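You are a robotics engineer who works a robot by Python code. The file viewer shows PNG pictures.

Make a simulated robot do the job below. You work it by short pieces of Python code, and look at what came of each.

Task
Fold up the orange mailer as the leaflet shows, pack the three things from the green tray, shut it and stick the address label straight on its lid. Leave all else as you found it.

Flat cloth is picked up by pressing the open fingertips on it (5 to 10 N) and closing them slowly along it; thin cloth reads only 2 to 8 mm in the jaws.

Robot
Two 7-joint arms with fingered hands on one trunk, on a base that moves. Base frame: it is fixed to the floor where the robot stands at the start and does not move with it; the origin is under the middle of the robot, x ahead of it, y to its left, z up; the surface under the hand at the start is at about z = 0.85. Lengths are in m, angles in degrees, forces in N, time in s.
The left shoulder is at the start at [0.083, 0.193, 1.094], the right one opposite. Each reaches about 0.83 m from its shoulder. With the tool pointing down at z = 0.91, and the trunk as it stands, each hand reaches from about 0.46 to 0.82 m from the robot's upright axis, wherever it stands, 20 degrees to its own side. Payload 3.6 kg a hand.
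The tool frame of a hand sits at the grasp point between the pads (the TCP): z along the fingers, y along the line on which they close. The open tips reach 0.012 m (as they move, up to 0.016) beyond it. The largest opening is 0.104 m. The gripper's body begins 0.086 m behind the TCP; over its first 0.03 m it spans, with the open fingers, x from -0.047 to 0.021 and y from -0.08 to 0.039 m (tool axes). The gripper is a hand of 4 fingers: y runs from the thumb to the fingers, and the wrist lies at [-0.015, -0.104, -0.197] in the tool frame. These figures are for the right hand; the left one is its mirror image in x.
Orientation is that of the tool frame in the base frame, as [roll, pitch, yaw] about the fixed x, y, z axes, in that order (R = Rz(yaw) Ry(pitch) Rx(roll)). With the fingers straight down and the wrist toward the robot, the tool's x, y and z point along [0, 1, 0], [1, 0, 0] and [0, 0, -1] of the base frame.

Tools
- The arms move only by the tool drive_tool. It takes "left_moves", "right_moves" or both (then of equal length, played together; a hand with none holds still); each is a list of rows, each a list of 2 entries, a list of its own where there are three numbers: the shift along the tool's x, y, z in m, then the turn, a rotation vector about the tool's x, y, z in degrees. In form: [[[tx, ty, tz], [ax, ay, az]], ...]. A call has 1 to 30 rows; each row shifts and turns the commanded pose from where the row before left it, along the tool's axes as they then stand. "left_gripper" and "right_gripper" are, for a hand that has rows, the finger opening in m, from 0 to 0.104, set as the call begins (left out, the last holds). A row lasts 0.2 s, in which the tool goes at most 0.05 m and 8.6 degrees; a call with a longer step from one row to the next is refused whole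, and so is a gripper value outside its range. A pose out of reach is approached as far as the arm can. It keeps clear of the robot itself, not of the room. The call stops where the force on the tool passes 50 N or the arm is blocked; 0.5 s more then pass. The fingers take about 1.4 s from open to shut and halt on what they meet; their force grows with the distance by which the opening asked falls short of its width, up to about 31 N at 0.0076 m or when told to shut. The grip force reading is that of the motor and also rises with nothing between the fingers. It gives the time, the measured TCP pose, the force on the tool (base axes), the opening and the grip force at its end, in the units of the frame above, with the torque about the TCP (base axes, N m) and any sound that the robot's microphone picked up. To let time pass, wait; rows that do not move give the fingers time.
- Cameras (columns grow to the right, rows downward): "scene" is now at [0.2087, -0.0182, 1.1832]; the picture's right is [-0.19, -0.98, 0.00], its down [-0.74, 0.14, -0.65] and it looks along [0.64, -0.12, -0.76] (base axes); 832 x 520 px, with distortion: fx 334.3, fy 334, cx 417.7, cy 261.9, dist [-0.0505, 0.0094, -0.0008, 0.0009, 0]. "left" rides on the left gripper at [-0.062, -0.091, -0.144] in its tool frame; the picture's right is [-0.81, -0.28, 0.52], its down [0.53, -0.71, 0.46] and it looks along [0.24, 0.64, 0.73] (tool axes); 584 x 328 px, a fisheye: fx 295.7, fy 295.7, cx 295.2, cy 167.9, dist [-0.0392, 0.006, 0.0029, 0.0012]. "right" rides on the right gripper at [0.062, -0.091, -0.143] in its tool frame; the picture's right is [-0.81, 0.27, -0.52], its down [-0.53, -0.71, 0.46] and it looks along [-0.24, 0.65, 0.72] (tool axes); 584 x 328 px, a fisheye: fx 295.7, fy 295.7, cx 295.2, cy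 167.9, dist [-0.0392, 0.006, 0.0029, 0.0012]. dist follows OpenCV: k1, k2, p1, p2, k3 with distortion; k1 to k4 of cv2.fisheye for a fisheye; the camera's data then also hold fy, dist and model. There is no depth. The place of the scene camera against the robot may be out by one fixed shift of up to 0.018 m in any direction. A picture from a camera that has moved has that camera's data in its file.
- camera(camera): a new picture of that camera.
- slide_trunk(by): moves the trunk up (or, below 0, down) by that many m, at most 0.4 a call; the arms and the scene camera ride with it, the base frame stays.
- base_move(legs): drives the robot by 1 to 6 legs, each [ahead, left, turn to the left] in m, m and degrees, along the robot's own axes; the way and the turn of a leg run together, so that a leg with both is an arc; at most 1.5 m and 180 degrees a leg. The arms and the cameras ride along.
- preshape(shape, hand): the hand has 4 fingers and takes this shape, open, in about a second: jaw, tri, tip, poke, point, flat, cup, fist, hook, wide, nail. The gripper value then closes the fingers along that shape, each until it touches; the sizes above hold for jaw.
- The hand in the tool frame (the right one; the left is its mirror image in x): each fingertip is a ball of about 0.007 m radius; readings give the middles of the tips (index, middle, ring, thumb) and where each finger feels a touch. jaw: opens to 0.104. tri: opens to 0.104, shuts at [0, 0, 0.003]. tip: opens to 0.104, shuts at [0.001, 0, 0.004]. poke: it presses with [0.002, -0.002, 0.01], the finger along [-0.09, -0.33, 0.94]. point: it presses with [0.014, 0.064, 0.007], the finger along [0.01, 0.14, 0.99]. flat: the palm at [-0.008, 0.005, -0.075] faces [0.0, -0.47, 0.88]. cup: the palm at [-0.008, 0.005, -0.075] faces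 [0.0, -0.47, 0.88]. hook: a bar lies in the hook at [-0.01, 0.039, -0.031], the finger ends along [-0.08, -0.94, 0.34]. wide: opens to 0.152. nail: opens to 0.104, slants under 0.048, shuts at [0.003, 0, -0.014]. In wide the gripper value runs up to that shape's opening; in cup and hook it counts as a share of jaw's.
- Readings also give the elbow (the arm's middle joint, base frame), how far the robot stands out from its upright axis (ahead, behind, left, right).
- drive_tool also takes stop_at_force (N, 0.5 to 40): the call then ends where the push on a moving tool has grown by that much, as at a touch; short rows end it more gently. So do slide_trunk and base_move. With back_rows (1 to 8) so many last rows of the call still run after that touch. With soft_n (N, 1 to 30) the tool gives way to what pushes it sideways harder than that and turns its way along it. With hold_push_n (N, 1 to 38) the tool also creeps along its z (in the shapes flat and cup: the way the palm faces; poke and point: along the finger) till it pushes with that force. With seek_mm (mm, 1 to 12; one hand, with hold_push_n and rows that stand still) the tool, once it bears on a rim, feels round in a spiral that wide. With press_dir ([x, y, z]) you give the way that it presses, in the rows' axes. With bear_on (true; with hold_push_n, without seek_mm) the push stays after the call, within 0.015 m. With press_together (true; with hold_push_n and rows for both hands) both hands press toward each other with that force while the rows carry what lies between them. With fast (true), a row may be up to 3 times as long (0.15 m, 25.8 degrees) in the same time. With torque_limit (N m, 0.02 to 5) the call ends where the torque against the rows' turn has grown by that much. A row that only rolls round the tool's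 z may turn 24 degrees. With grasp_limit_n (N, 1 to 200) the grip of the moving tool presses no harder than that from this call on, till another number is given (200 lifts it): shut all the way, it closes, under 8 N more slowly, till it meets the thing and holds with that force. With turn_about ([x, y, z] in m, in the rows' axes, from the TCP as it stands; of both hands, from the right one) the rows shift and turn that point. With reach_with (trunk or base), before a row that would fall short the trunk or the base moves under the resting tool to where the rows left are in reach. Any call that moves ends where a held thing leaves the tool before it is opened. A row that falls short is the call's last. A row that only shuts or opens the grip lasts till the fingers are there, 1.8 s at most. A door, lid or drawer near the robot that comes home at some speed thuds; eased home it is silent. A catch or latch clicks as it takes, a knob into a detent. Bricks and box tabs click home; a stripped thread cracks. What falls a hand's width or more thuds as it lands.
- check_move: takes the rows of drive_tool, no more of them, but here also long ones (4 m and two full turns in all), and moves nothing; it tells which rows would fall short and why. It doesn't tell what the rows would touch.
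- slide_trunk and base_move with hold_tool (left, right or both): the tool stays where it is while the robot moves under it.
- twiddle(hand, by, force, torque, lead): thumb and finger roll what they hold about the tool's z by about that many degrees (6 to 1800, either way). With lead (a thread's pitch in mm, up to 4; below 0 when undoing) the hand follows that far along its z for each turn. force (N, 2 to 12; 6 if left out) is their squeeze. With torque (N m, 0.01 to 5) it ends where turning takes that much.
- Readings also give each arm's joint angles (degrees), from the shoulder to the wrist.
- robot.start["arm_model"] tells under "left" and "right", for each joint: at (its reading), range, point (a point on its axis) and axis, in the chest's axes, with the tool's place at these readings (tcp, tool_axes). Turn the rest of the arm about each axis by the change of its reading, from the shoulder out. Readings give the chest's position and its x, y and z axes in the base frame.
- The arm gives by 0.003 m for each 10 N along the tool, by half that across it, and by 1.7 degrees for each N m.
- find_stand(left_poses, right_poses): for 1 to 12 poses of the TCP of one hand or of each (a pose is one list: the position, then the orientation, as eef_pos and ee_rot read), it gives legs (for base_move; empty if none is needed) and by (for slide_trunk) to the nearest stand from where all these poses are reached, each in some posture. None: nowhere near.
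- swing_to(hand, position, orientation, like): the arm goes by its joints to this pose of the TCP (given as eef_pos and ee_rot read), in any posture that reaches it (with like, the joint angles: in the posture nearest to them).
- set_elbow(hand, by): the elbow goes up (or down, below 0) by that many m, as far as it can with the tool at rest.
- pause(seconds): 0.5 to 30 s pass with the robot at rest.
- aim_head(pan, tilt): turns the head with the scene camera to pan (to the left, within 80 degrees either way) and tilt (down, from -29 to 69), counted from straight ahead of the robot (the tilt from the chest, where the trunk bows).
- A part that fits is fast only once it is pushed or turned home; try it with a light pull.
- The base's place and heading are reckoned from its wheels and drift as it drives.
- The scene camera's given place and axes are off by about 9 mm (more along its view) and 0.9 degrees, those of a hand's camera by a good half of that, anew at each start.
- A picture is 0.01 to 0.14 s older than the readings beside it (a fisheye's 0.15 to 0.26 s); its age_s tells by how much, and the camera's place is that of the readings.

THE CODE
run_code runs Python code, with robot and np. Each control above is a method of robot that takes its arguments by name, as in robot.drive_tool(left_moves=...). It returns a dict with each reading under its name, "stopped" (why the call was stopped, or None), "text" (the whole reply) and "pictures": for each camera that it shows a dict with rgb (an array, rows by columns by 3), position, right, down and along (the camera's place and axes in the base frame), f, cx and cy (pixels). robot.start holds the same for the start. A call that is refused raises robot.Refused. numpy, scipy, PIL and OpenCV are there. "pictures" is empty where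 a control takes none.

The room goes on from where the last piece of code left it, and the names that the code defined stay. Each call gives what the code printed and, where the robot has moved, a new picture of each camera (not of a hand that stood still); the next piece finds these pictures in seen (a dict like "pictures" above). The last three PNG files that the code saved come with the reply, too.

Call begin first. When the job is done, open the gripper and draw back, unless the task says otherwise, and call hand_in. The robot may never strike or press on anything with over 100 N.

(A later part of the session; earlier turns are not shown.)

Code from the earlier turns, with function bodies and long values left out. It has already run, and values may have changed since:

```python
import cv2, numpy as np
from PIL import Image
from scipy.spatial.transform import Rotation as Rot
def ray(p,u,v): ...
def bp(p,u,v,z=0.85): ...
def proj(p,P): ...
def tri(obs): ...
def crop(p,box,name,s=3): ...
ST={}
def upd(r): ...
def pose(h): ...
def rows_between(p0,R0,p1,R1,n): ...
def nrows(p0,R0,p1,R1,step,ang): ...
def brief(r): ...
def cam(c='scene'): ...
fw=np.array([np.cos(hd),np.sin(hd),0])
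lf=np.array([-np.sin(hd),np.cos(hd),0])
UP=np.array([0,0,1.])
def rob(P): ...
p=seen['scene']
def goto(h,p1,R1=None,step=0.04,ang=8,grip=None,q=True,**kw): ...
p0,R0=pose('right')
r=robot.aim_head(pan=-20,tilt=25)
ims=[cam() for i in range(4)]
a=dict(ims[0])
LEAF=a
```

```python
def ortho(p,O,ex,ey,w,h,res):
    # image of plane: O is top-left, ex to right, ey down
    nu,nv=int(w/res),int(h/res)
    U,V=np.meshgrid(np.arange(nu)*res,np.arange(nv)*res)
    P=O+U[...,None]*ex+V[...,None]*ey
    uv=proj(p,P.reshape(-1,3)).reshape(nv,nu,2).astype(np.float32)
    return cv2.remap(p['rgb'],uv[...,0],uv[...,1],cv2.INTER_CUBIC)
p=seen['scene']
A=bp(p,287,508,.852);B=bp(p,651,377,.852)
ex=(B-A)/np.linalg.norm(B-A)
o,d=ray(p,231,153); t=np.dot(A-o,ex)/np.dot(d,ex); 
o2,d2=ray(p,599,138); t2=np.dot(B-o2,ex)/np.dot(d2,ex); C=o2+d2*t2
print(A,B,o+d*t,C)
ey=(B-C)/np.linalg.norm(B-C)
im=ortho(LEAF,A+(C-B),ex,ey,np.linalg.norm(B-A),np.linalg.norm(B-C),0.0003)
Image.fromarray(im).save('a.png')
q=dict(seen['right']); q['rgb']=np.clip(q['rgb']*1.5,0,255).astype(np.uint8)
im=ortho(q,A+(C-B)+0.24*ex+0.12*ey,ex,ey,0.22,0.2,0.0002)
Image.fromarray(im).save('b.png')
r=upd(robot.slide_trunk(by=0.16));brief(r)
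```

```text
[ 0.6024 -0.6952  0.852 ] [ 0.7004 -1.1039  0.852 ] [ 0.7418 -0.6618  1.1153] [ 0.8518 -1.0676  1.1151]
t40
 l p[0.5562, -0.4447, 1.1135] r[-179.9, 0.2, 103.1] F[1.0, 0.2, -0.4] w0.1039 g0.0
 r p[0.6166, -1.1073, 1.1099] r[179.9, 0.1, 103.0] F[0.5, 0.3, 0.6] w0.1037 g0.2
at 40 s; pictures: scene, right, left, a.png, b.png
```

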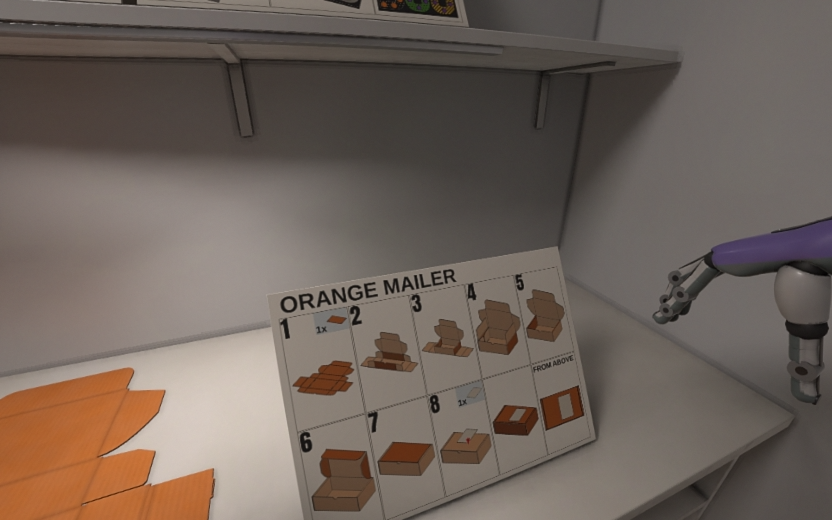

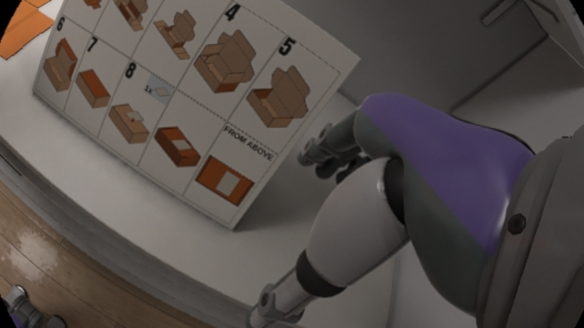

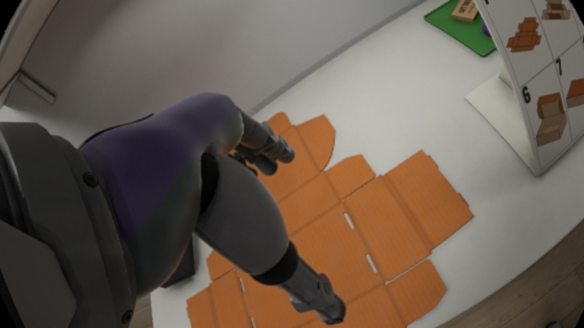

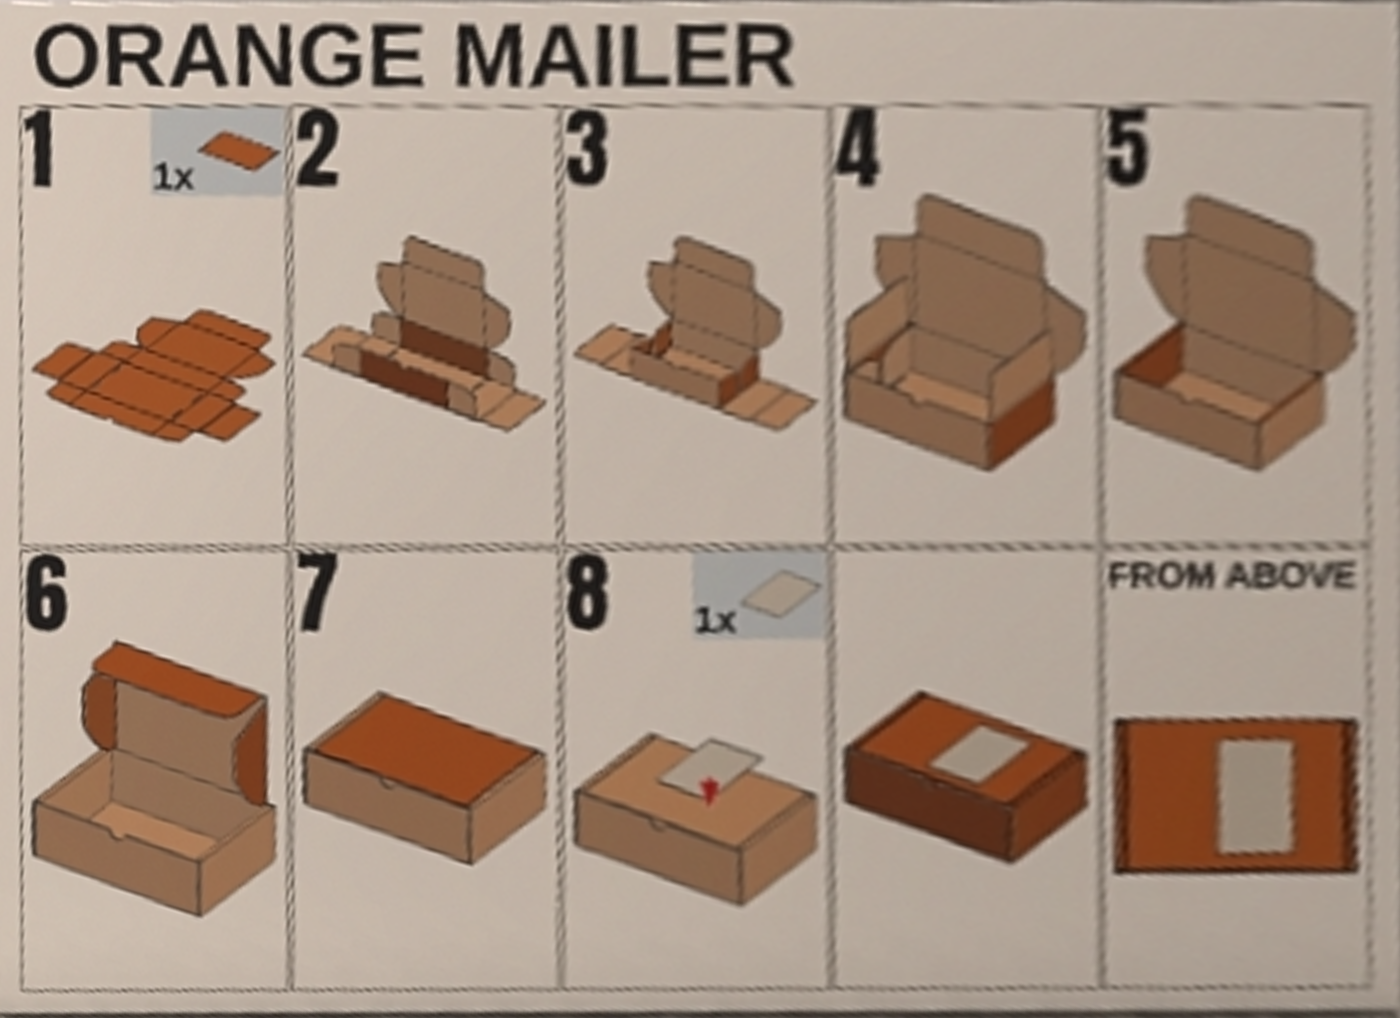

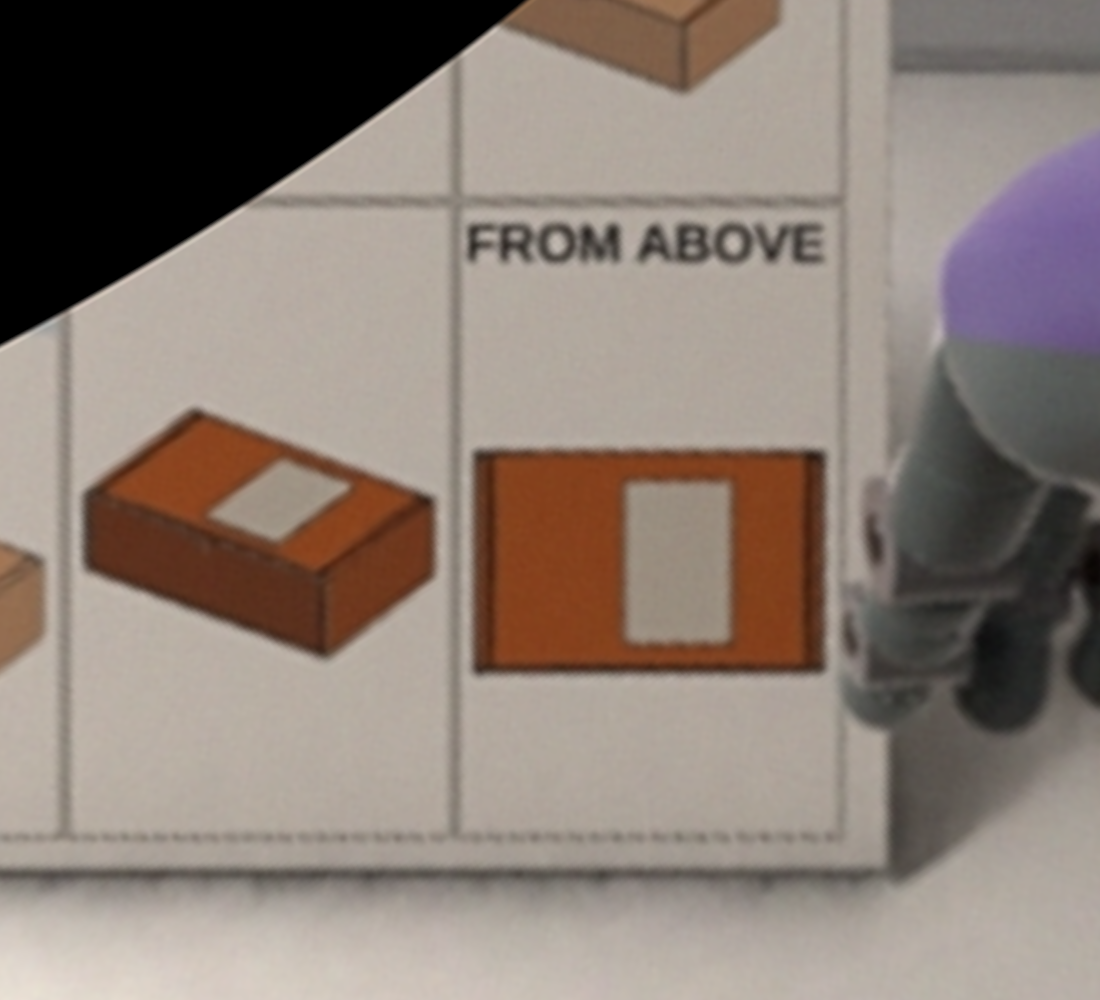

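```python
def base_to(x,y,h):
    d=rob([x,y,0]); dh=h-ST['robot x, y, heading'][2]
    legs=[[float(d[0]),float(d[1]),0]]
    if abs(dh)>0.3: legs.append([0,0,float(dh)])
    r=upd(robot.base_move(legs=legs)); brief(r); print(r['robot x, y, heading']); return r
r=upd(robot.base_move(legs=[[-0.05,0,0]]))
base_to(0.075,-0.45,17.3)
robot.aim_head(pan=0,tilt=45)
```

```text
t45
 l p[0.415, -0.0651, 1.1133] r[-179.9, 0.1, 107.2] F[-0.4, 0.3, 0.6] w0.1039 g0.0
 r p[0.5225, -0.722, 1.1103] r[179.7, 0.1, 107.1] F[-0.3, -0.8, 0.4] w0.1037 g0.0
[0.0695, -0.4447, 17.0]
at 46 s; pictures: scene, right, left
```

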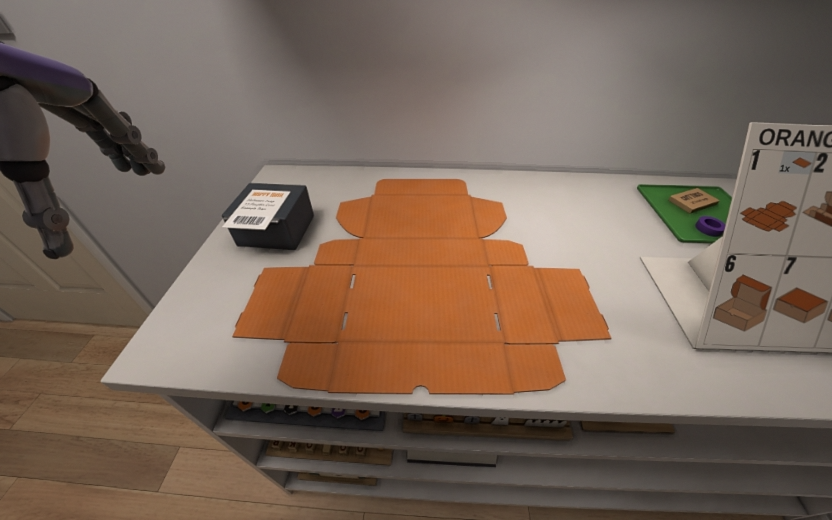

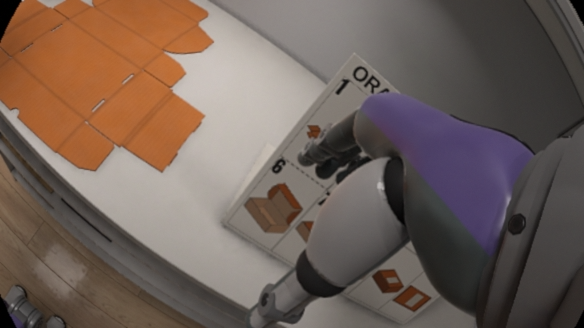

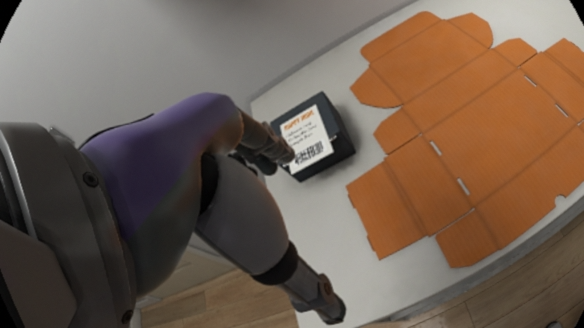

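```python
class Fr:
    def __init__(s,x,y,h,z=0.85):
        s.o=np.array([x,y,z]); s.h=h; s.R=Rot.from_euler('z',h,degrees=True)
    def w(s,p): return s.o+s.R.apply(np.array(p,float))
    def l(s,P): return s.R.inv().apply(np.array(P,float)-s.o)
    def v(s,d): return s.R.apply(np.array(d,float))
M=Fr(0.592,-0.289,17.3)
def top(p,name,xr=(-0.2,0.42),yr=(-0.34,0.34),z=0.002,res=0.0005,F=None,gain=1.3,grid=0.05):
    F=F or M
    q=dict(p); q['rgb']=np.clip(p['rgb']*gain,0,255).astype(np.uint8)
    im=ortho(q,F.w([xr[1],yr[1],z]),F.v([0,-1,0]),F.v([-1,0,0]),yr[1]-yr[0],xr[1]-xr[0],res)
    if grid:
      for x in np.arange(np.ceil(xr[0]/grid)*grid,xr[1],grid):
        v=int(round((xr[1]-x)/res)); cv2.putText(im,'%.2f'%x,(2,v+4),0,0.45,(0,0,255),1)
        for y in np.arange(np.ceil(yr[0]/grid)*grid,yr[1],grid):
            u=int(round((yr[1]-y)/res)); cv2.drawMarker(im,(u,v),(0,0,255),cv2.MARKER_CROSS,7,1)
      for y in np.arange(np.ceil(yr[0]/grid)*grid,yr[1],grid):
        u=int(round((yr[1]-y)/res)); cv2.putText(im,'%.2f'%y,(u-15,14),0,0.45,(0,0,255),1)
    Image.fromarray(im).save(name); return im
top(seen['scene'],'a.png');top(seen['left'],'b.png');top(seen['right'],'c.png')
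```

```text
at 46 s; pictures: a.png, b.png, c.png
```

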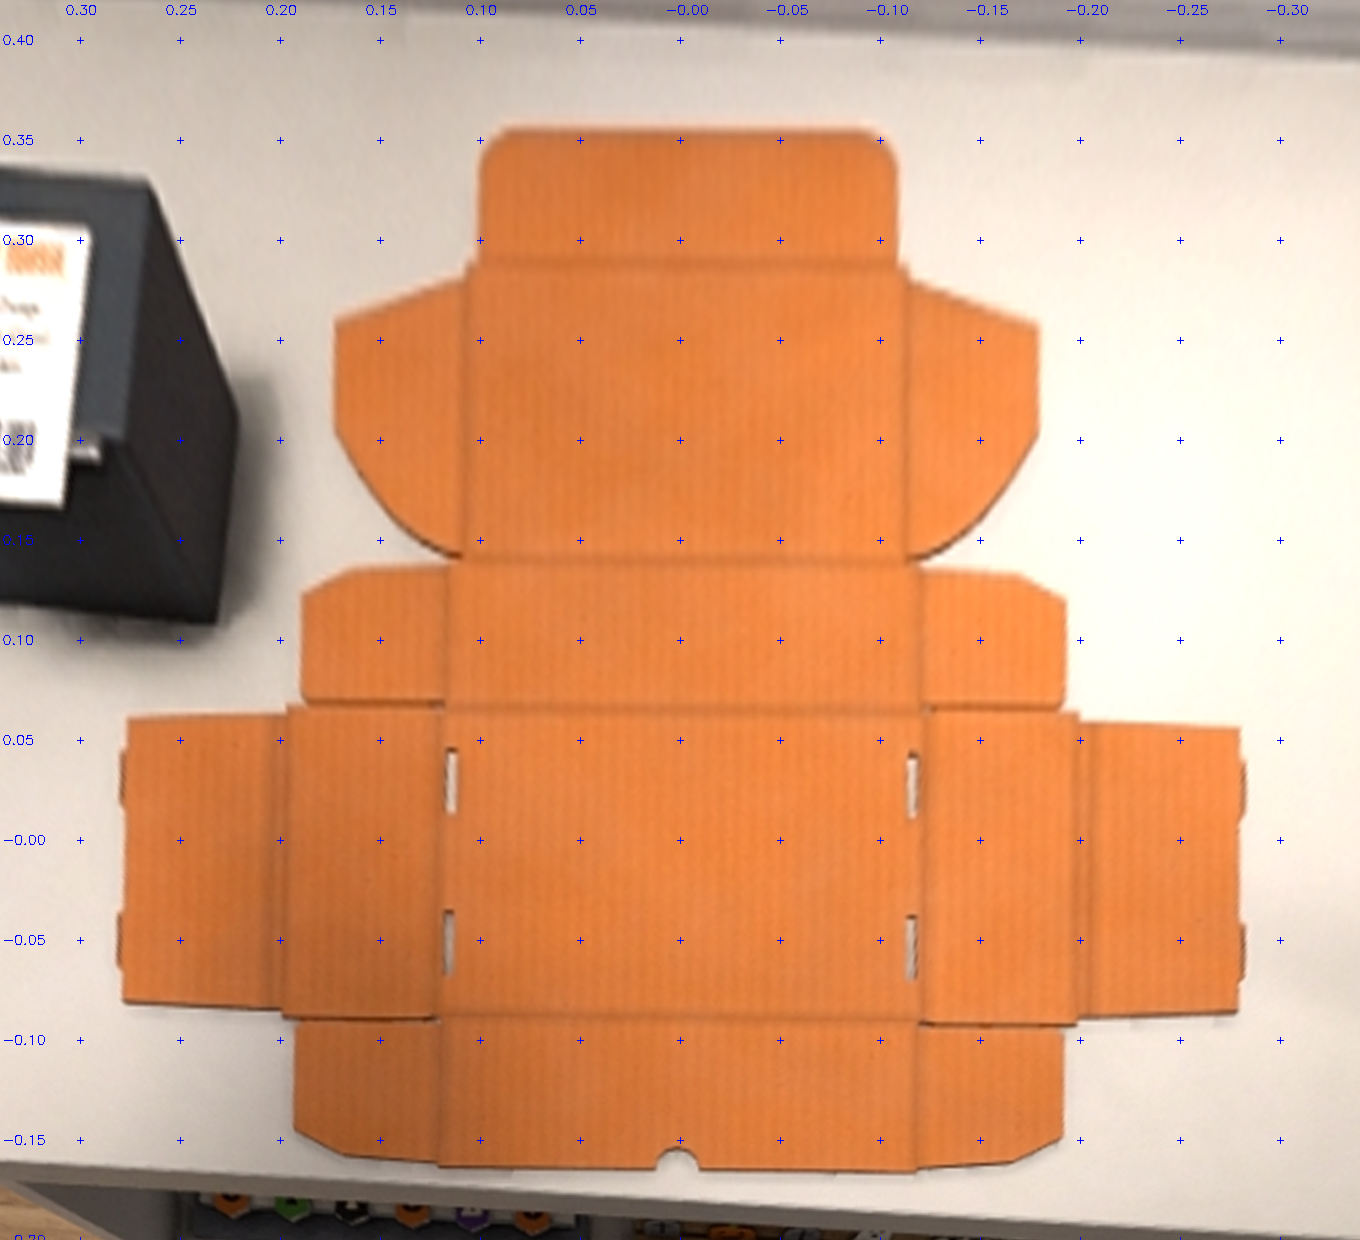

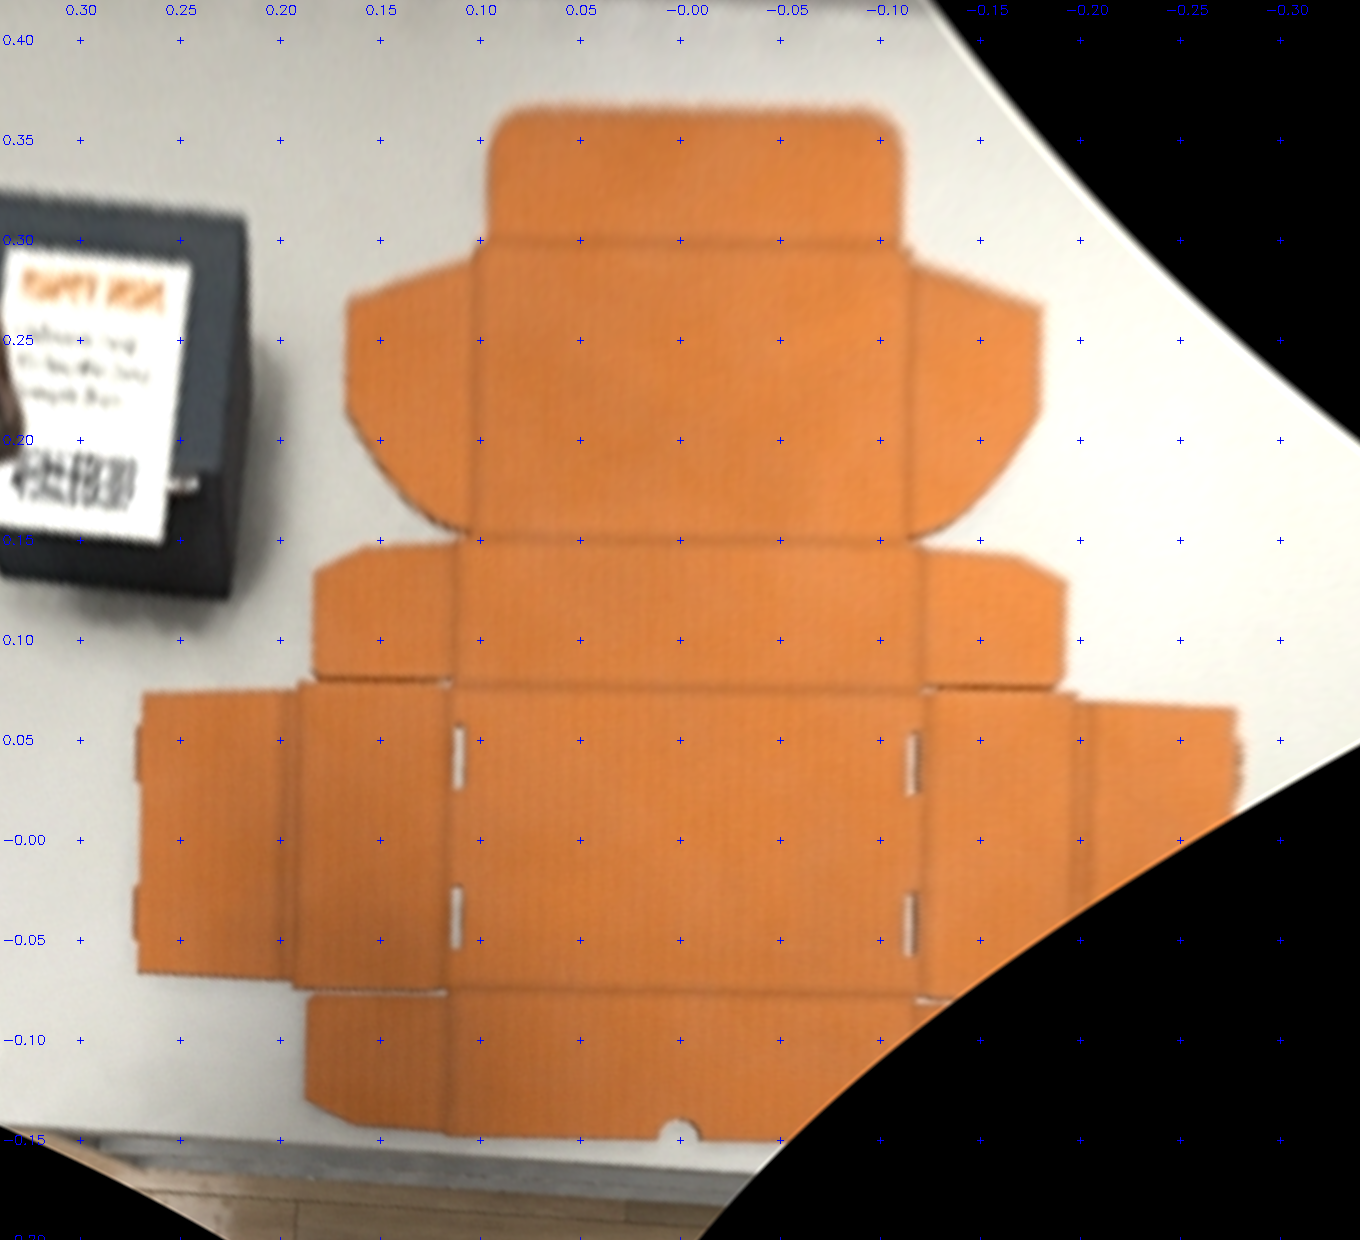

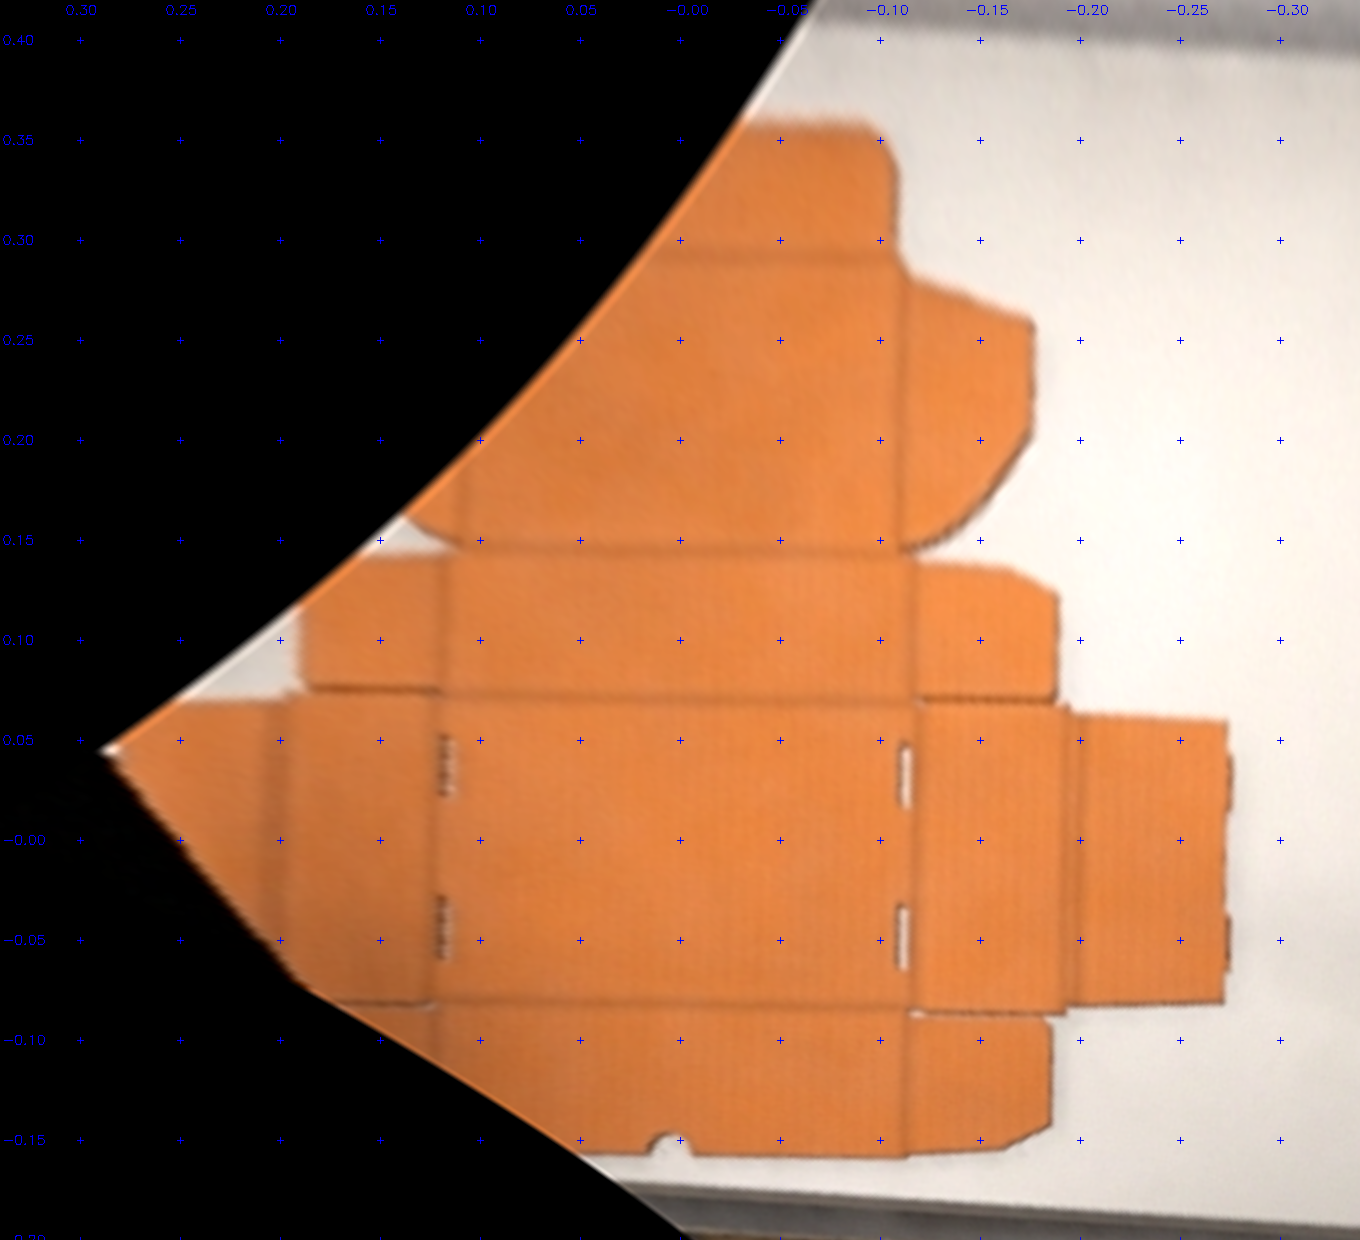

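```python
M=Fr(*M.w([-0.004,0,0])[:2],16.7)
def RT(yaw=0,pitch=0,roll=0,F=None):
    # tool down; yaw: heading of tool y (thumb->fingers) in the frame, to the left; pitch>0: fingers (tool z) tip toward tool y; roll about tool y
    F=F or M
    return Rot.from_euler('z',F.h+yaw,degrees=True)*Rot.from_euler('xyz',[180,0,90],degrees=True)*Rot.from_euler('x',-pitch,degrees=True)*Rot.from_euler('y',roll,degrees=True)
print(RT(0,30).apply([0,0,1]),RT(0,0,20).apply([0,0,1]))
def tips(h):
    p,R=pose(h); return M.l(p+R.apply(np.array(ST[h+'_fingertips'])))
def show():
    for h in ('left','right'):
        p,R=pose(h); print(h,ST[h+'_shape'],'M',M.l(p),'z',M.R.inv().apply(R.apply([0,0,1])).round(2),'y',M.R.inv().apply(R.apply([0,1,0])).round(2),'q',ST[h+'_joint angles'],'elb',M.l(ST[h+'_elbow']).round(2))
goto('right',M.w([-0.05,-0.25,0.2]),RT(30))
goto('right',M.w([0.0,-0.05,0.12]),RT(90));show()
r=upd(robot.preshape(shape='nail',hand='right'));print(r['right_fingertips'],r['right_gripper_width'])
for g in (0.048,0.03,0.015,0.0):
    r=upd(robot.drive_tool(right_moves=[[[0,0,0],[0,0,0]]],right_gripper=g));print(g,r['right_fingertips'],r['right_gripper_width'])
    if g==0.03: crop(r['pictures']['scene'],(320,100,640,330),'a.png',4)
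crop(r['pictures']['scene'],(320,100,640,330),'b.png',4)
```

```text
[ 0.4789  0.1437 -0.866 ] [-0.0983  0.3276 -0.9397]
t48
 l p[0.4153, -0.0646, 1.1131] r[-179.8, 0.0, 107.2] F[0.0, 0.7, 0.5] w0.1039 g0.1
 r p[0.611, -0.5423, 1.0482] r[-179.7, 0.3, 136.6] F[-0.4, -0.8, 0.2] w0.1037 g0.0
  right joints allow a turn about the tool's z of: [320.0, 0.0]
t49
 l p[0.4152, -0.0648, 1.1132] r[-179.9, 0.0, 107.2] F[-0.1, -0.1, -0.3] w0.1039 g0.2
 r p[0.6108, -0.5162, 1.0375] r[-179.7, 0.1, 144.6] F[-0.2, -0.6, -0.4] w0.1037 g0.1
  right hand out of reach, approached as far as the arm can: row 2 (row 2: joint 7 at its end (1 is at the shoulder); short by 0.026 m and 7.0 degrees)
  right joints allow a turn about the tool's z of: [330.0, 0.0]
left jaw M [-0.1009  0.2656  0.2632] z [-0. -0. -1.] y [ 1.    0.01 -0.  ] q [90.5, 62.1, -24.5, 128.8, 72.2, -108.3, 48.0] elb [-0.32  0.47  0.27]
right jaw M [-0.0433 -0.223   0.1875] z [-0. -0. -1.] y [ 0.79  0.61 -0.01] q [106.5, 69.7, -63.8, 114.9, -91.8, 69.3, -172.5] elb [-0.34 -0.47  0.31]
[[0.0001, 0.0581, 0.0034], [-0.0092, -0.0032, -0.0441], [-0.0248, -0.0075, -0.0509], [-0.0001, -0.0591, 0.0023]] 0.1033
0.048 [[0.0012, 0.0307, -0.0138], [-0.0096, -0.0035, -0.0467], [-0.0253, -0.0063, -0.0549], [0.0008, -0.032, -0.0144]] 0.0484
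0.03 [[0.0028, 0.0214, -0.0142], [-0.0096, -0.0035, -0.0467], [-0.0253, -0.0063, -0.0549], [0.0022, -0.0217, -0.0143]] 0.0295
Traceback (most recent call last):
  File "code14", line 18, in <module>
    if g==0.03: crop(r['pictures']['scene'],(320,100,640,330),'a.png',4)
                     ~~~~~~~~~~~~~^^^^^^^^^
KeyError: 'scene'
at 54 s; pictures: scene, right
```

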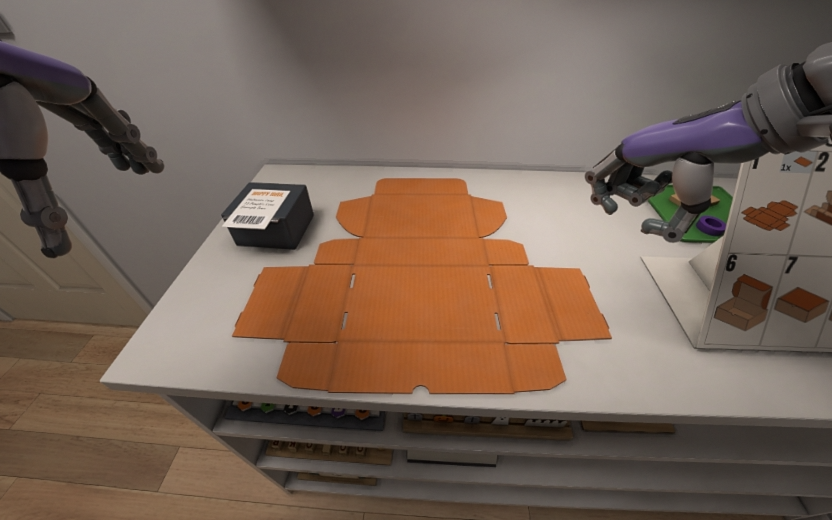

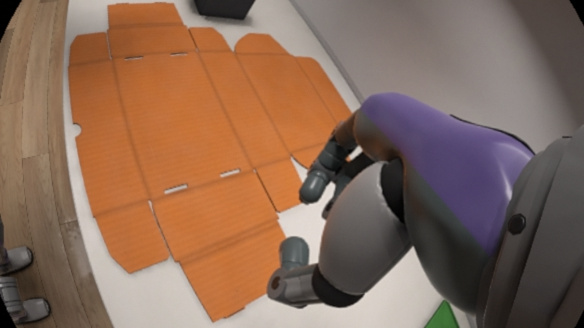

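```python
from scipy.optimize import least_squares
AM=robot.start['arm_model']
def rodr(a,t):
    K=np.array([[0,-a[2],a[1]],[a[2],0,-a[0]],[-a[1],a[0],0]]); return np.eye(3)+np.sin(t)*K+(1-np.cos(t))*K@K
AX={h:np.array(AM[h]['axis'])/np.linalg.norm(AM[h]['axis'],axis=1)[:,None] for h in AM}
PT={h:np.array(AM[h]['point']) for h in AM}
def fk(h,q,full=False,chest=None):
    m=AM[h]; R=np.eye(3);t=np.zeros(3);pts=[];axs=[]
    for i in range(7):
        pts.append(R@PT[h][i]+t);axs.append(R@AX[h][i])
        Ri=rodr(AX[h][i],np.radians(q[i]-m['at'][i]))
        t=t+R@(PT[h][i]-Ri@PT[h][i]); R=R@Ri
    cp,C=chest if chest else (np.array(ST['chest position']),np.array(ST['chest axes']).T)
    p=cp+C@(R@np.array(m['tcp'])+t); Rt=C@R@np.array(m['tool_axes']).T
    if full: return p,Rt,cp+np.array(pts)@C.T,np.array(axs)@C.T
    return p,Rt
def ik(h,p,R,q0,chest=None,it=60):
    lo,hi=np.array(AM[h]['range']).T; q=np.clip(np.array(q0,float),lo+1,hi-1); Rm=R.as_matrix()
    for k in range(it):
        pp,Rt,pts,axs=fk(h,q,True,chest)
        e=np.r_[p-pp,0.3*Rot.from_matrix(Rm@Rt.T).as_rotvec()]
        if np.linalg.norm(e)<3e-4: break
        J=np.vstack([np.cross(axs,pp-pts).T,0.3*axs.T])
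        W=np.ones(7)
        for _ in range(2):
            Jw=J*W; dq=W*(Jw.T@np.linalg.solve(Jw@Jw.T+1e-4*np.eye(6),e))
            qn=q+np.degrees(dq); W=np.where((qn<lo)|(qn>hi),0.05,W)
        dq=np.degrees(dq); dq*=min(1,20/np.abs(dq).max())
        q=np.clip(q+dq,lo,hi)
    return q,np.linalg.norm(e)
def iks(h,p,R,n=40,chest=None,seed=0):
    lo,hi=np.array(AM[h]['range']).T; rng=np.random.default_rng(seed); out=[]
    for i in range(n):
        q,e=ik(h,p,R,rng.uniform(lo,hi)*0.8+0.1*(lo+hi),chest)
        if e<1e-3: out.append((np.minimum(q-lo,hi-q).min(),q))
    out.sort(key=lambda a:-a[0]); return out
for h in ('left','right'):
    p,Rt,pts,axs=fk(h,ST[h+'_joint angles'],True); print(p,ST[h+'_eef_pos'],pts[3],ST[h+'_elbow'])
    p,R=pose(h); print(R.inv().apply(pts[4:]-p), R.inv().apply(axs[6]))
for yaw in (0,45,90,135,180,-45,-90):
    s=iks('right',M.w([0,-0.1,0.02]),RT(yaw))
    print(yaw,len(s))
    for m,q in s[:3]: print('   ',round(m),q.round(0),M.l(fk('right',q,True)[2][3]).round(2))
print(M.l(ST['chest position']))
```

```text
[ 0.4136 -0.0638  1.1133] [0.415, -0.0649, 1.1133] [0.1444 0.0637 1.1216] [0.1467, 0.0638, 1.1228]
[[ 0.1543 -0.1681 -0.0732]
 [ 0.016  -0.1057 -0.1971]
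 [ 0.016  -0.0726 -0.1532]] [-0.0019 -0.6028 -0.7979]
[ 0.608  -0.5154  1.038 ] [0.6106, -0.5162, 1.0378] [ 0.4035 -0.8389  1.1562] [0.4026, -0.8397, 1.157]
[[-0.0369 -0.292  -0.1438]
 [-0.0124 -0.1053 -0.1974]
 [-0.0124 -0.0722 -0.1535]] [0.0005 0.6017 0.7987]
0 26
    33 [ 91.  41. -77. 111.  35. -79.  70.] [-0.24 -0.37  0.21]
    33 [ 119.   40. -111.  111.   44.  -65.   89.] [-0.21 -0.37  0.31]
    33 [ 85.  40. -69. 111.  33. -82.  66.] [-0.25 -0.37  0.19]
45 24
    41 [ 97.  48. -81. 103.  67. -50.  13.] [-0.25 -0.4   0.24]
    41 [ 76.  42. -52. 103.  60. -65.   4.] [-0.27 -0.38  0.17]
    41 [ 93.  48. -76. 103.  66. -53.  11.] [-0.26 -0.4   0.23]
90 26
    52 [105.  41. -89.  81. -67.  59. 120.] [-0.22 -0.37  0.26]
    50 [ 98.  40. -77.  81. 105. -65. -58.] [-0.22 -0.37  0.24]
    49 [ 96.  40. -74.  81. -76.  66. 123.] [-0.23 -0.37  0.23]
135 19
    31 [ 117.   21. -113.   52.  -41.   84.   67.] [-0.17 -0.28  0.3 ]
    30 [ 115.   22. -109.   53.  -44.   85.   68.] [-0.17 -0.28  0.3 ]
    28 [ 112.   22. -101.   53.  130.  -87. -110.] [-0.17 -0.28  0.28]
180 17
    11 [ 117.    3. -128.   33.  -42.  104.   24.] [-0.16 -0.18  0.3 ]
    8 [ 115.    4. -117.   33.  128. -107. -154.] [-0.16 -0.18  0.29]
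    7 [ 114.    5. -113.   32.  -56.  108.   27.] [-0.16 -0.19  0.29]
-45 26
    28 [ 124.   23. -117.  101. -119.   87.  -50.] [-0.17 -0.28  0.34]
    27 [ 123.   23. -116.  101. -120.   88.  -51.] [-0.17 -0.29  0.33]
    26 [ 122.   24. -114.  101.   59.  -89.  129.] [-0.17 -0.29  0.33]
-90 8
    21 [ 128.    7. -126.   77.  -87.   93.  -24.] [-0.16 -0.2   0.36]
    15 [ 122.   11. -116.   77.   85. -100.  156.] [-0.16 -0.22  0.33]
    12 [ 119.   12. -112.   77.   80. -103.  155.] [-0.16 -0.23  0.32]
[-0.4887  0.0025  0.3295]
at 54 s; pictures: none, as the robot has not moved
```

```python
goto('right',M.w([-0.05,-0.17,0.27]),RT(10))
q,e=ik('right',M.w([-0.03,-0.15,0.24]),RT(45),[97,48,-81,103,67,-50,13]);print(q,e)
def eul(R): return [float(a) for a in R.as_euler('xyz',degrees=True)]
def swing(h,P,R,like=None):
    kw={} if like is None else dict(like=[float(a) for a in like])
    r=upd(robot.swing_to(hand=h,position=[float(a) for a in P],orientation=eul(R),**kw));brief(r);return r
swing('right',M.w([-0.03,-0.15,0.24]),RT(45),q);show()
```

```text
t55
 l p[0.4151, -0.0652, 1.1131] r[-179.8, 0.0, 107.2] F[-0.4, -0.1, 0.1] w0.1039 g0.2
 r p[0.5888, -0.468, 1.1213] r[179.8, -0.2, 116.9] F[-0.9, 0.1, -0.1] w0.0296 g0.0
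  right joints allow a turn about the tool's z of: [270.0, -30.0]
[118.7393  57.0316 -70.2375 109.4497  91.9387 -72.7399   9.1932] 7.975230616692752e-05
t60
 l p[0.415, -0.0648, 1.1133] r[-179.9, 0.0, 107.2] F[0.3, 0.6, 0.2] w0.1039 g0.2
 r p[0.6035, -0.4431, 1.0907] r[-179.9, 0.1, 151.8] F[0.2, -0.6, -0.1] w0.0296 g0.0
left jaw M [-0.1011  0.2656  0.2633] z [-0. -0. -1.] y [ 1.    0.01 -0.  ] q [89.9, 62.2, -24.4, 128.9, 72.0, -108.0, 47.9] elb [-0.32  0.47  0.27]
right nail M [-0.0293 -0.1509  0.2407] z [ 0. -0. -1.] y [ 0.71  0.71 -0.  ] q [119.9, 57.1, -70.9, 109.4, 92.4, -72.7, 9.2] elb [-0.27 -0.44  0.34]
at 60 s; pictures: scene, right
```

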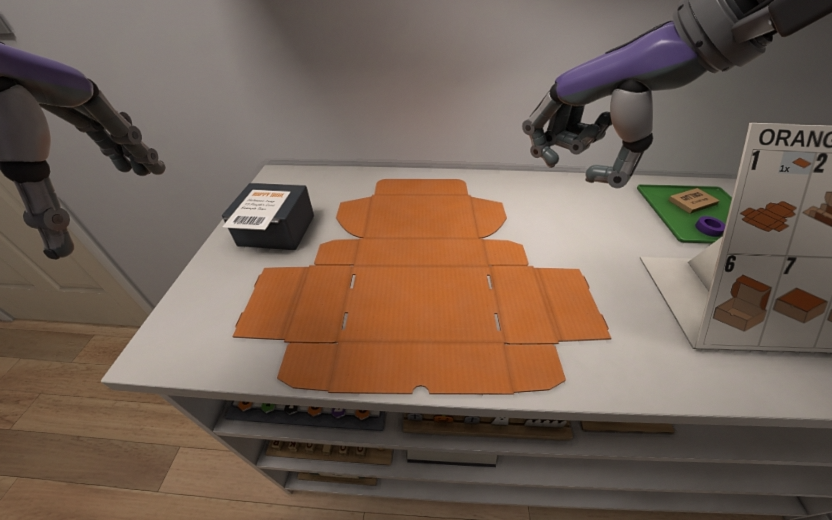

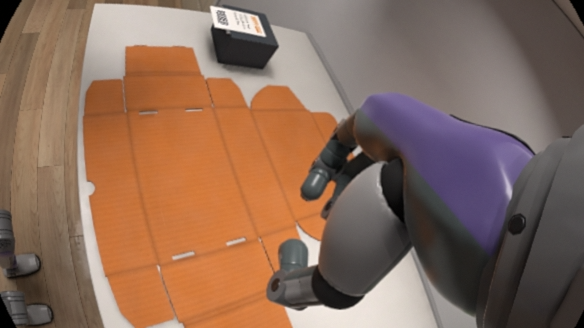

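```python
goto('right',M.w([-0.05,0.0,0.22]),RT(90));show()
robot.aim_head(pan=0,tilt=30)
Z=[[0,0,0],[0,0,0]]
def grip(h,g,n=1,**kw):
    return upd(robot.drive_tool(**{h+'_moves':[Z]*n,h+'_gripper':g},**kw))
def toolgrid(p,h,x=0.0):
    P,R=pose(h)
    q=dict(p); q['rgb']=np.clip(p['rgb']*1.6,0,255).astype(np.uint8)
    res=0.0005
    im=ortho(q,P+R.apply([x,0.12,-0.16]),R.apply([0,-1,0]),R.apply([0,0,1]),0.24,0.2,res)
    for y in np.arange(-0.1,0.11,0.02):
        for z in np.arange(-0.14,0.03,0.02):
            cv2.drawMarker(im,(int(round((0.12-y)/res)),int(round((z+0.16)/res))),(255,0,0) if abs(y)+abs(z)<1e-6 else (0,0,255),cv2.MARKER_CROSS,5,1)
    for t in ST[h+'_fingertips']:
        cv2.circle(im,(int((0.12-t[1])/res),int((t[2]+0.16)/res)),14,(0,255,0),1)
    return im
tiles=[];SH={}
for sh,g in [('nail',0.04),('nail',0.0),('tip',0.0),('jaw',0.0),('poke',None),('point',None),('flat',None),('hook',None),('jaw',0.06)]:
    if ST['right_shape']!=sh: upd(robot.preshape(shape=sh,hand='right'))
    if g is not None: grip('right',g,2)
    upd(robot.pause(seconds=0.5))
    a=cam(); im=toolgrid(a,'right'); cv2.putText(im,'%s %s'%(sh,g),(5,20),0,0.7,(255,0,0),2); tiles.append(im)
    SH[(sh,g)]=(a,pose('right'),ST['right_fingertips']); print(sh,g,ST['right_fingertips'])
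Image.fromarray(np.vstack([np.hstack(tiles[i:i+3]) for i in (0,3,6)])).save('a.png')
```

```text
t61
 l p[0.4151, -0.0646, 1.1132] r[-179.8, 0.0, 107.2] F[0.8, -0.4, 1.2] w0.1039 g0.2
 r p[0.5394, -0.3042, 1.0697] r[-179.8, 0.1, -163.1] F[0.2, 0.4, 0.0] w0.0296 g0.0
  right joints allow a turn about the tool's z of: [220.0, -120.0]
left jaw M [-0.101   0.2658  0.2632] z [-0. -0. -1.] y [ 1.    0.01 -0.  ] q [90.9, 62.3, -24.9, 128.8, 72.4, -108.0, 48.1] elb [-0.32  0.47  0.27]
right nail M [-0.0507  0.0006  0.2197] z [ 0. -0. -1.] y [-0.  1. -0.] q [117.6, 32.3, -71.9, 94.1, 107.8, -74.9, -27.4] elb [-0.19 -0.33  0.33]
nail 0.04 [[0.001, 0.0266, -0.0128], [-0.0096, -0.0035, -0.0467], [-0.0253, -0.0063, -0.0549], [0.0016, -0.0277, -0.0152]]
nail 0.0 [[0.0048, 0.0025, -0.0135], [-0.008, -0.0032, -0.0536], [-0.0247, -0.0067, -0.0601], [0.0019, -0.0057, -0.0154]]
tip 0.0 [[0.0003, 0.0264, 0.0039], [-0.0081, -0.0026, -0.0471], [-0.0248, -0.0065, -0.0551], [0.0004, -0.0139, 0.0029]]
jaw 0.0 [[0.0061, 0.0034, 0.0048], [-0.013, 0.0, 0.0016], [-0.0278, 0.0038, -0.0002], [-0.002, 0.0012, -0.0002]]
poke None [[0.0018, 0.0006, 0.0025], [-0.0093, -0.0039, -0.047], [-0.0252, -0.0071, -0.0553], [0.0059, -0.0032, -0.0408]]
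point None [[0.0135, 0.0627, 0.0003], [-0.0096, -0.0072, -0.057], [-0.0247, -0.011, -0.0626], [0.0177, 0.0319, -0.0261]]
flat None [[0.0116, 0.0956, -0.0254], [-0.0102, 0.1056, -0.0184], [-0.0317, 0.0976, -0.0241], [0.0415, 0.057, -0.0466]]
hook None [[0.0079, 0.0323, -0.0175], [-0.0096, 0.0371, -0.0093], [-0.0282, 0.0309, -0.0156], [0.0488, 0.0496, -0.0425]]
jaw 0.06 [[0.0053, 0.0369, 0.0039], [-0.0107, 0.0378, 0.0034], [-0.0283, 0.0377, 0.0001], [-0.0001, -0.0387, 0.0028]]
at 91 s; pictures: scene, right, a.png
```

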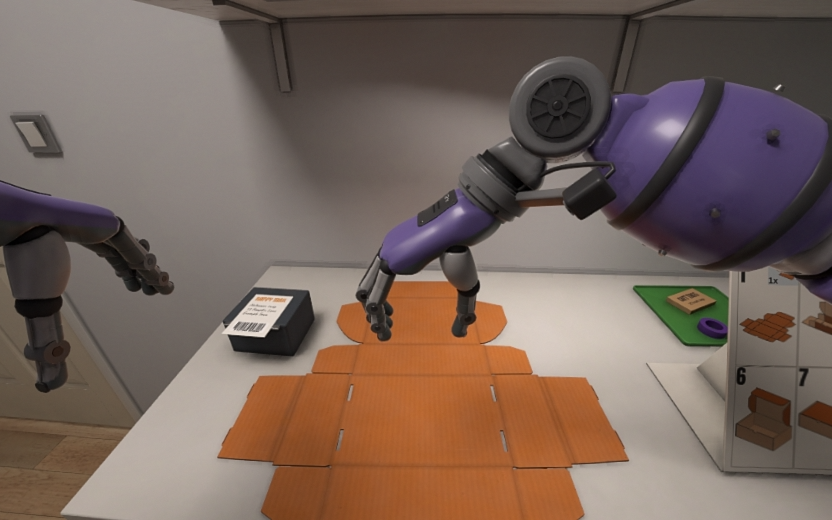

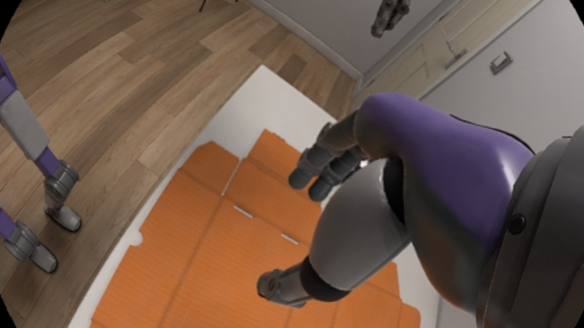

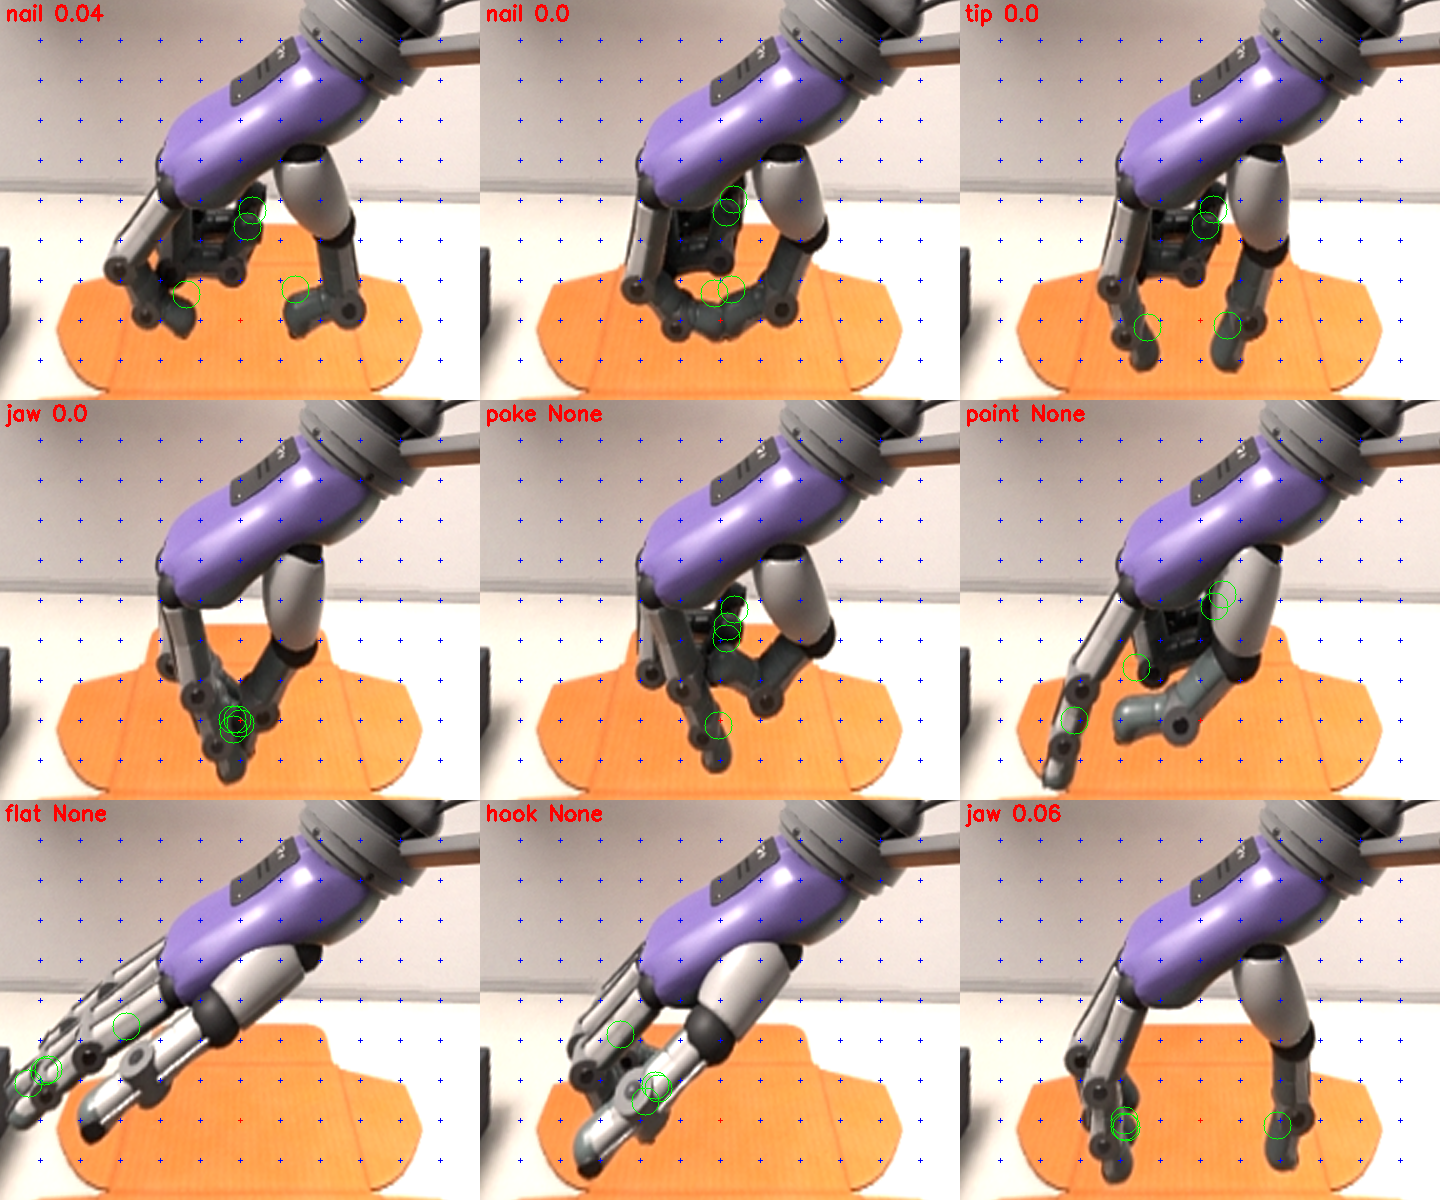

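```python
upd(robot.preshape(shape='poke',hand='right'))
robot.aim_head(pan=0,tilt=48)
VIEWS=[];TIPV=[]
def snap(hs=('right',),tip='right'):
    upd(robot.pause(seconds=0.5))
    a=cam(); TIPV.append((a,M.w(tips(tip)[0])))
    for h in hs: VIEWS.append((h,cam(h)))
def touch(h,d,dist=0.03,f=3,step=0.002,**kw):
    p0,R0=pose(h); n=min(30,int(np.ceil(dist/step)))
    rows=rows_between(p0,R0,p0+M.v(d)*dist,R0,n)
    r=upd(robot.drive_tool(**{h+'_moves':rows},stop_at_force=f,**kw)); return r
for (x,y,yaw) in [(-0.13,-0.24,45),(0.0,0.0,70),(0.2,-0.24,45)]:
    goto('right',M.w([x,y,0.08]),RT(yaw),q=False); snap()
    goto('right',M.w([x,y,0.025]),RT(yaw),q=False)
    r=touch('right',[0,0,-1],0.03,3,0.001); r2=upd(robot.pause(seconds=0.6))
    print(r['stopped'],tips('right')[0],r2['right_wrist_force'])
    snap()
    goto('right',M.w([x,y,0.08]),RT(yaw),q=False)
show()
```

```text
stopped in row 17 (right hand): the force on the tool changed by as much as was asked; the commanded pose now lies on the row's line, as far along as the tool got [-0.1345 -0.2414  0.009 ] [-0.2, 0.8, 0.3]
stopped in row 12 (right hand): the force on the tool changed by as much as was asked; the commanded pose now lies on the row's line, as far along as the tool got [0.0005 0.0012 0.0108] [1.1, -0.2, 1.2]
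None [ 0.1777 -0.2165  0.0415] [0.1, -0.4, 0.3]
left jaw M [-0.1016  0.2654  0.264 ] z [-0. -0. -1.] y [ 1.    0.01 -0.  ] q [90.8, 62.4, -24.9, 128.8, 72.4, -108.0, 48.1] elb [-0.33  0.46  0.27]
right poke M [ 0.1798 -0.2217  0.0506] z [ 0.01 -0.   -1.  ] y [0.68 0.73 0.  ] q [108.8, 16.0, -66.5, 10.0, 100.3, -64.3, -62.3] elb [-0.17 -0.25  0.28]
at 123 s; pictures: scene, right
```

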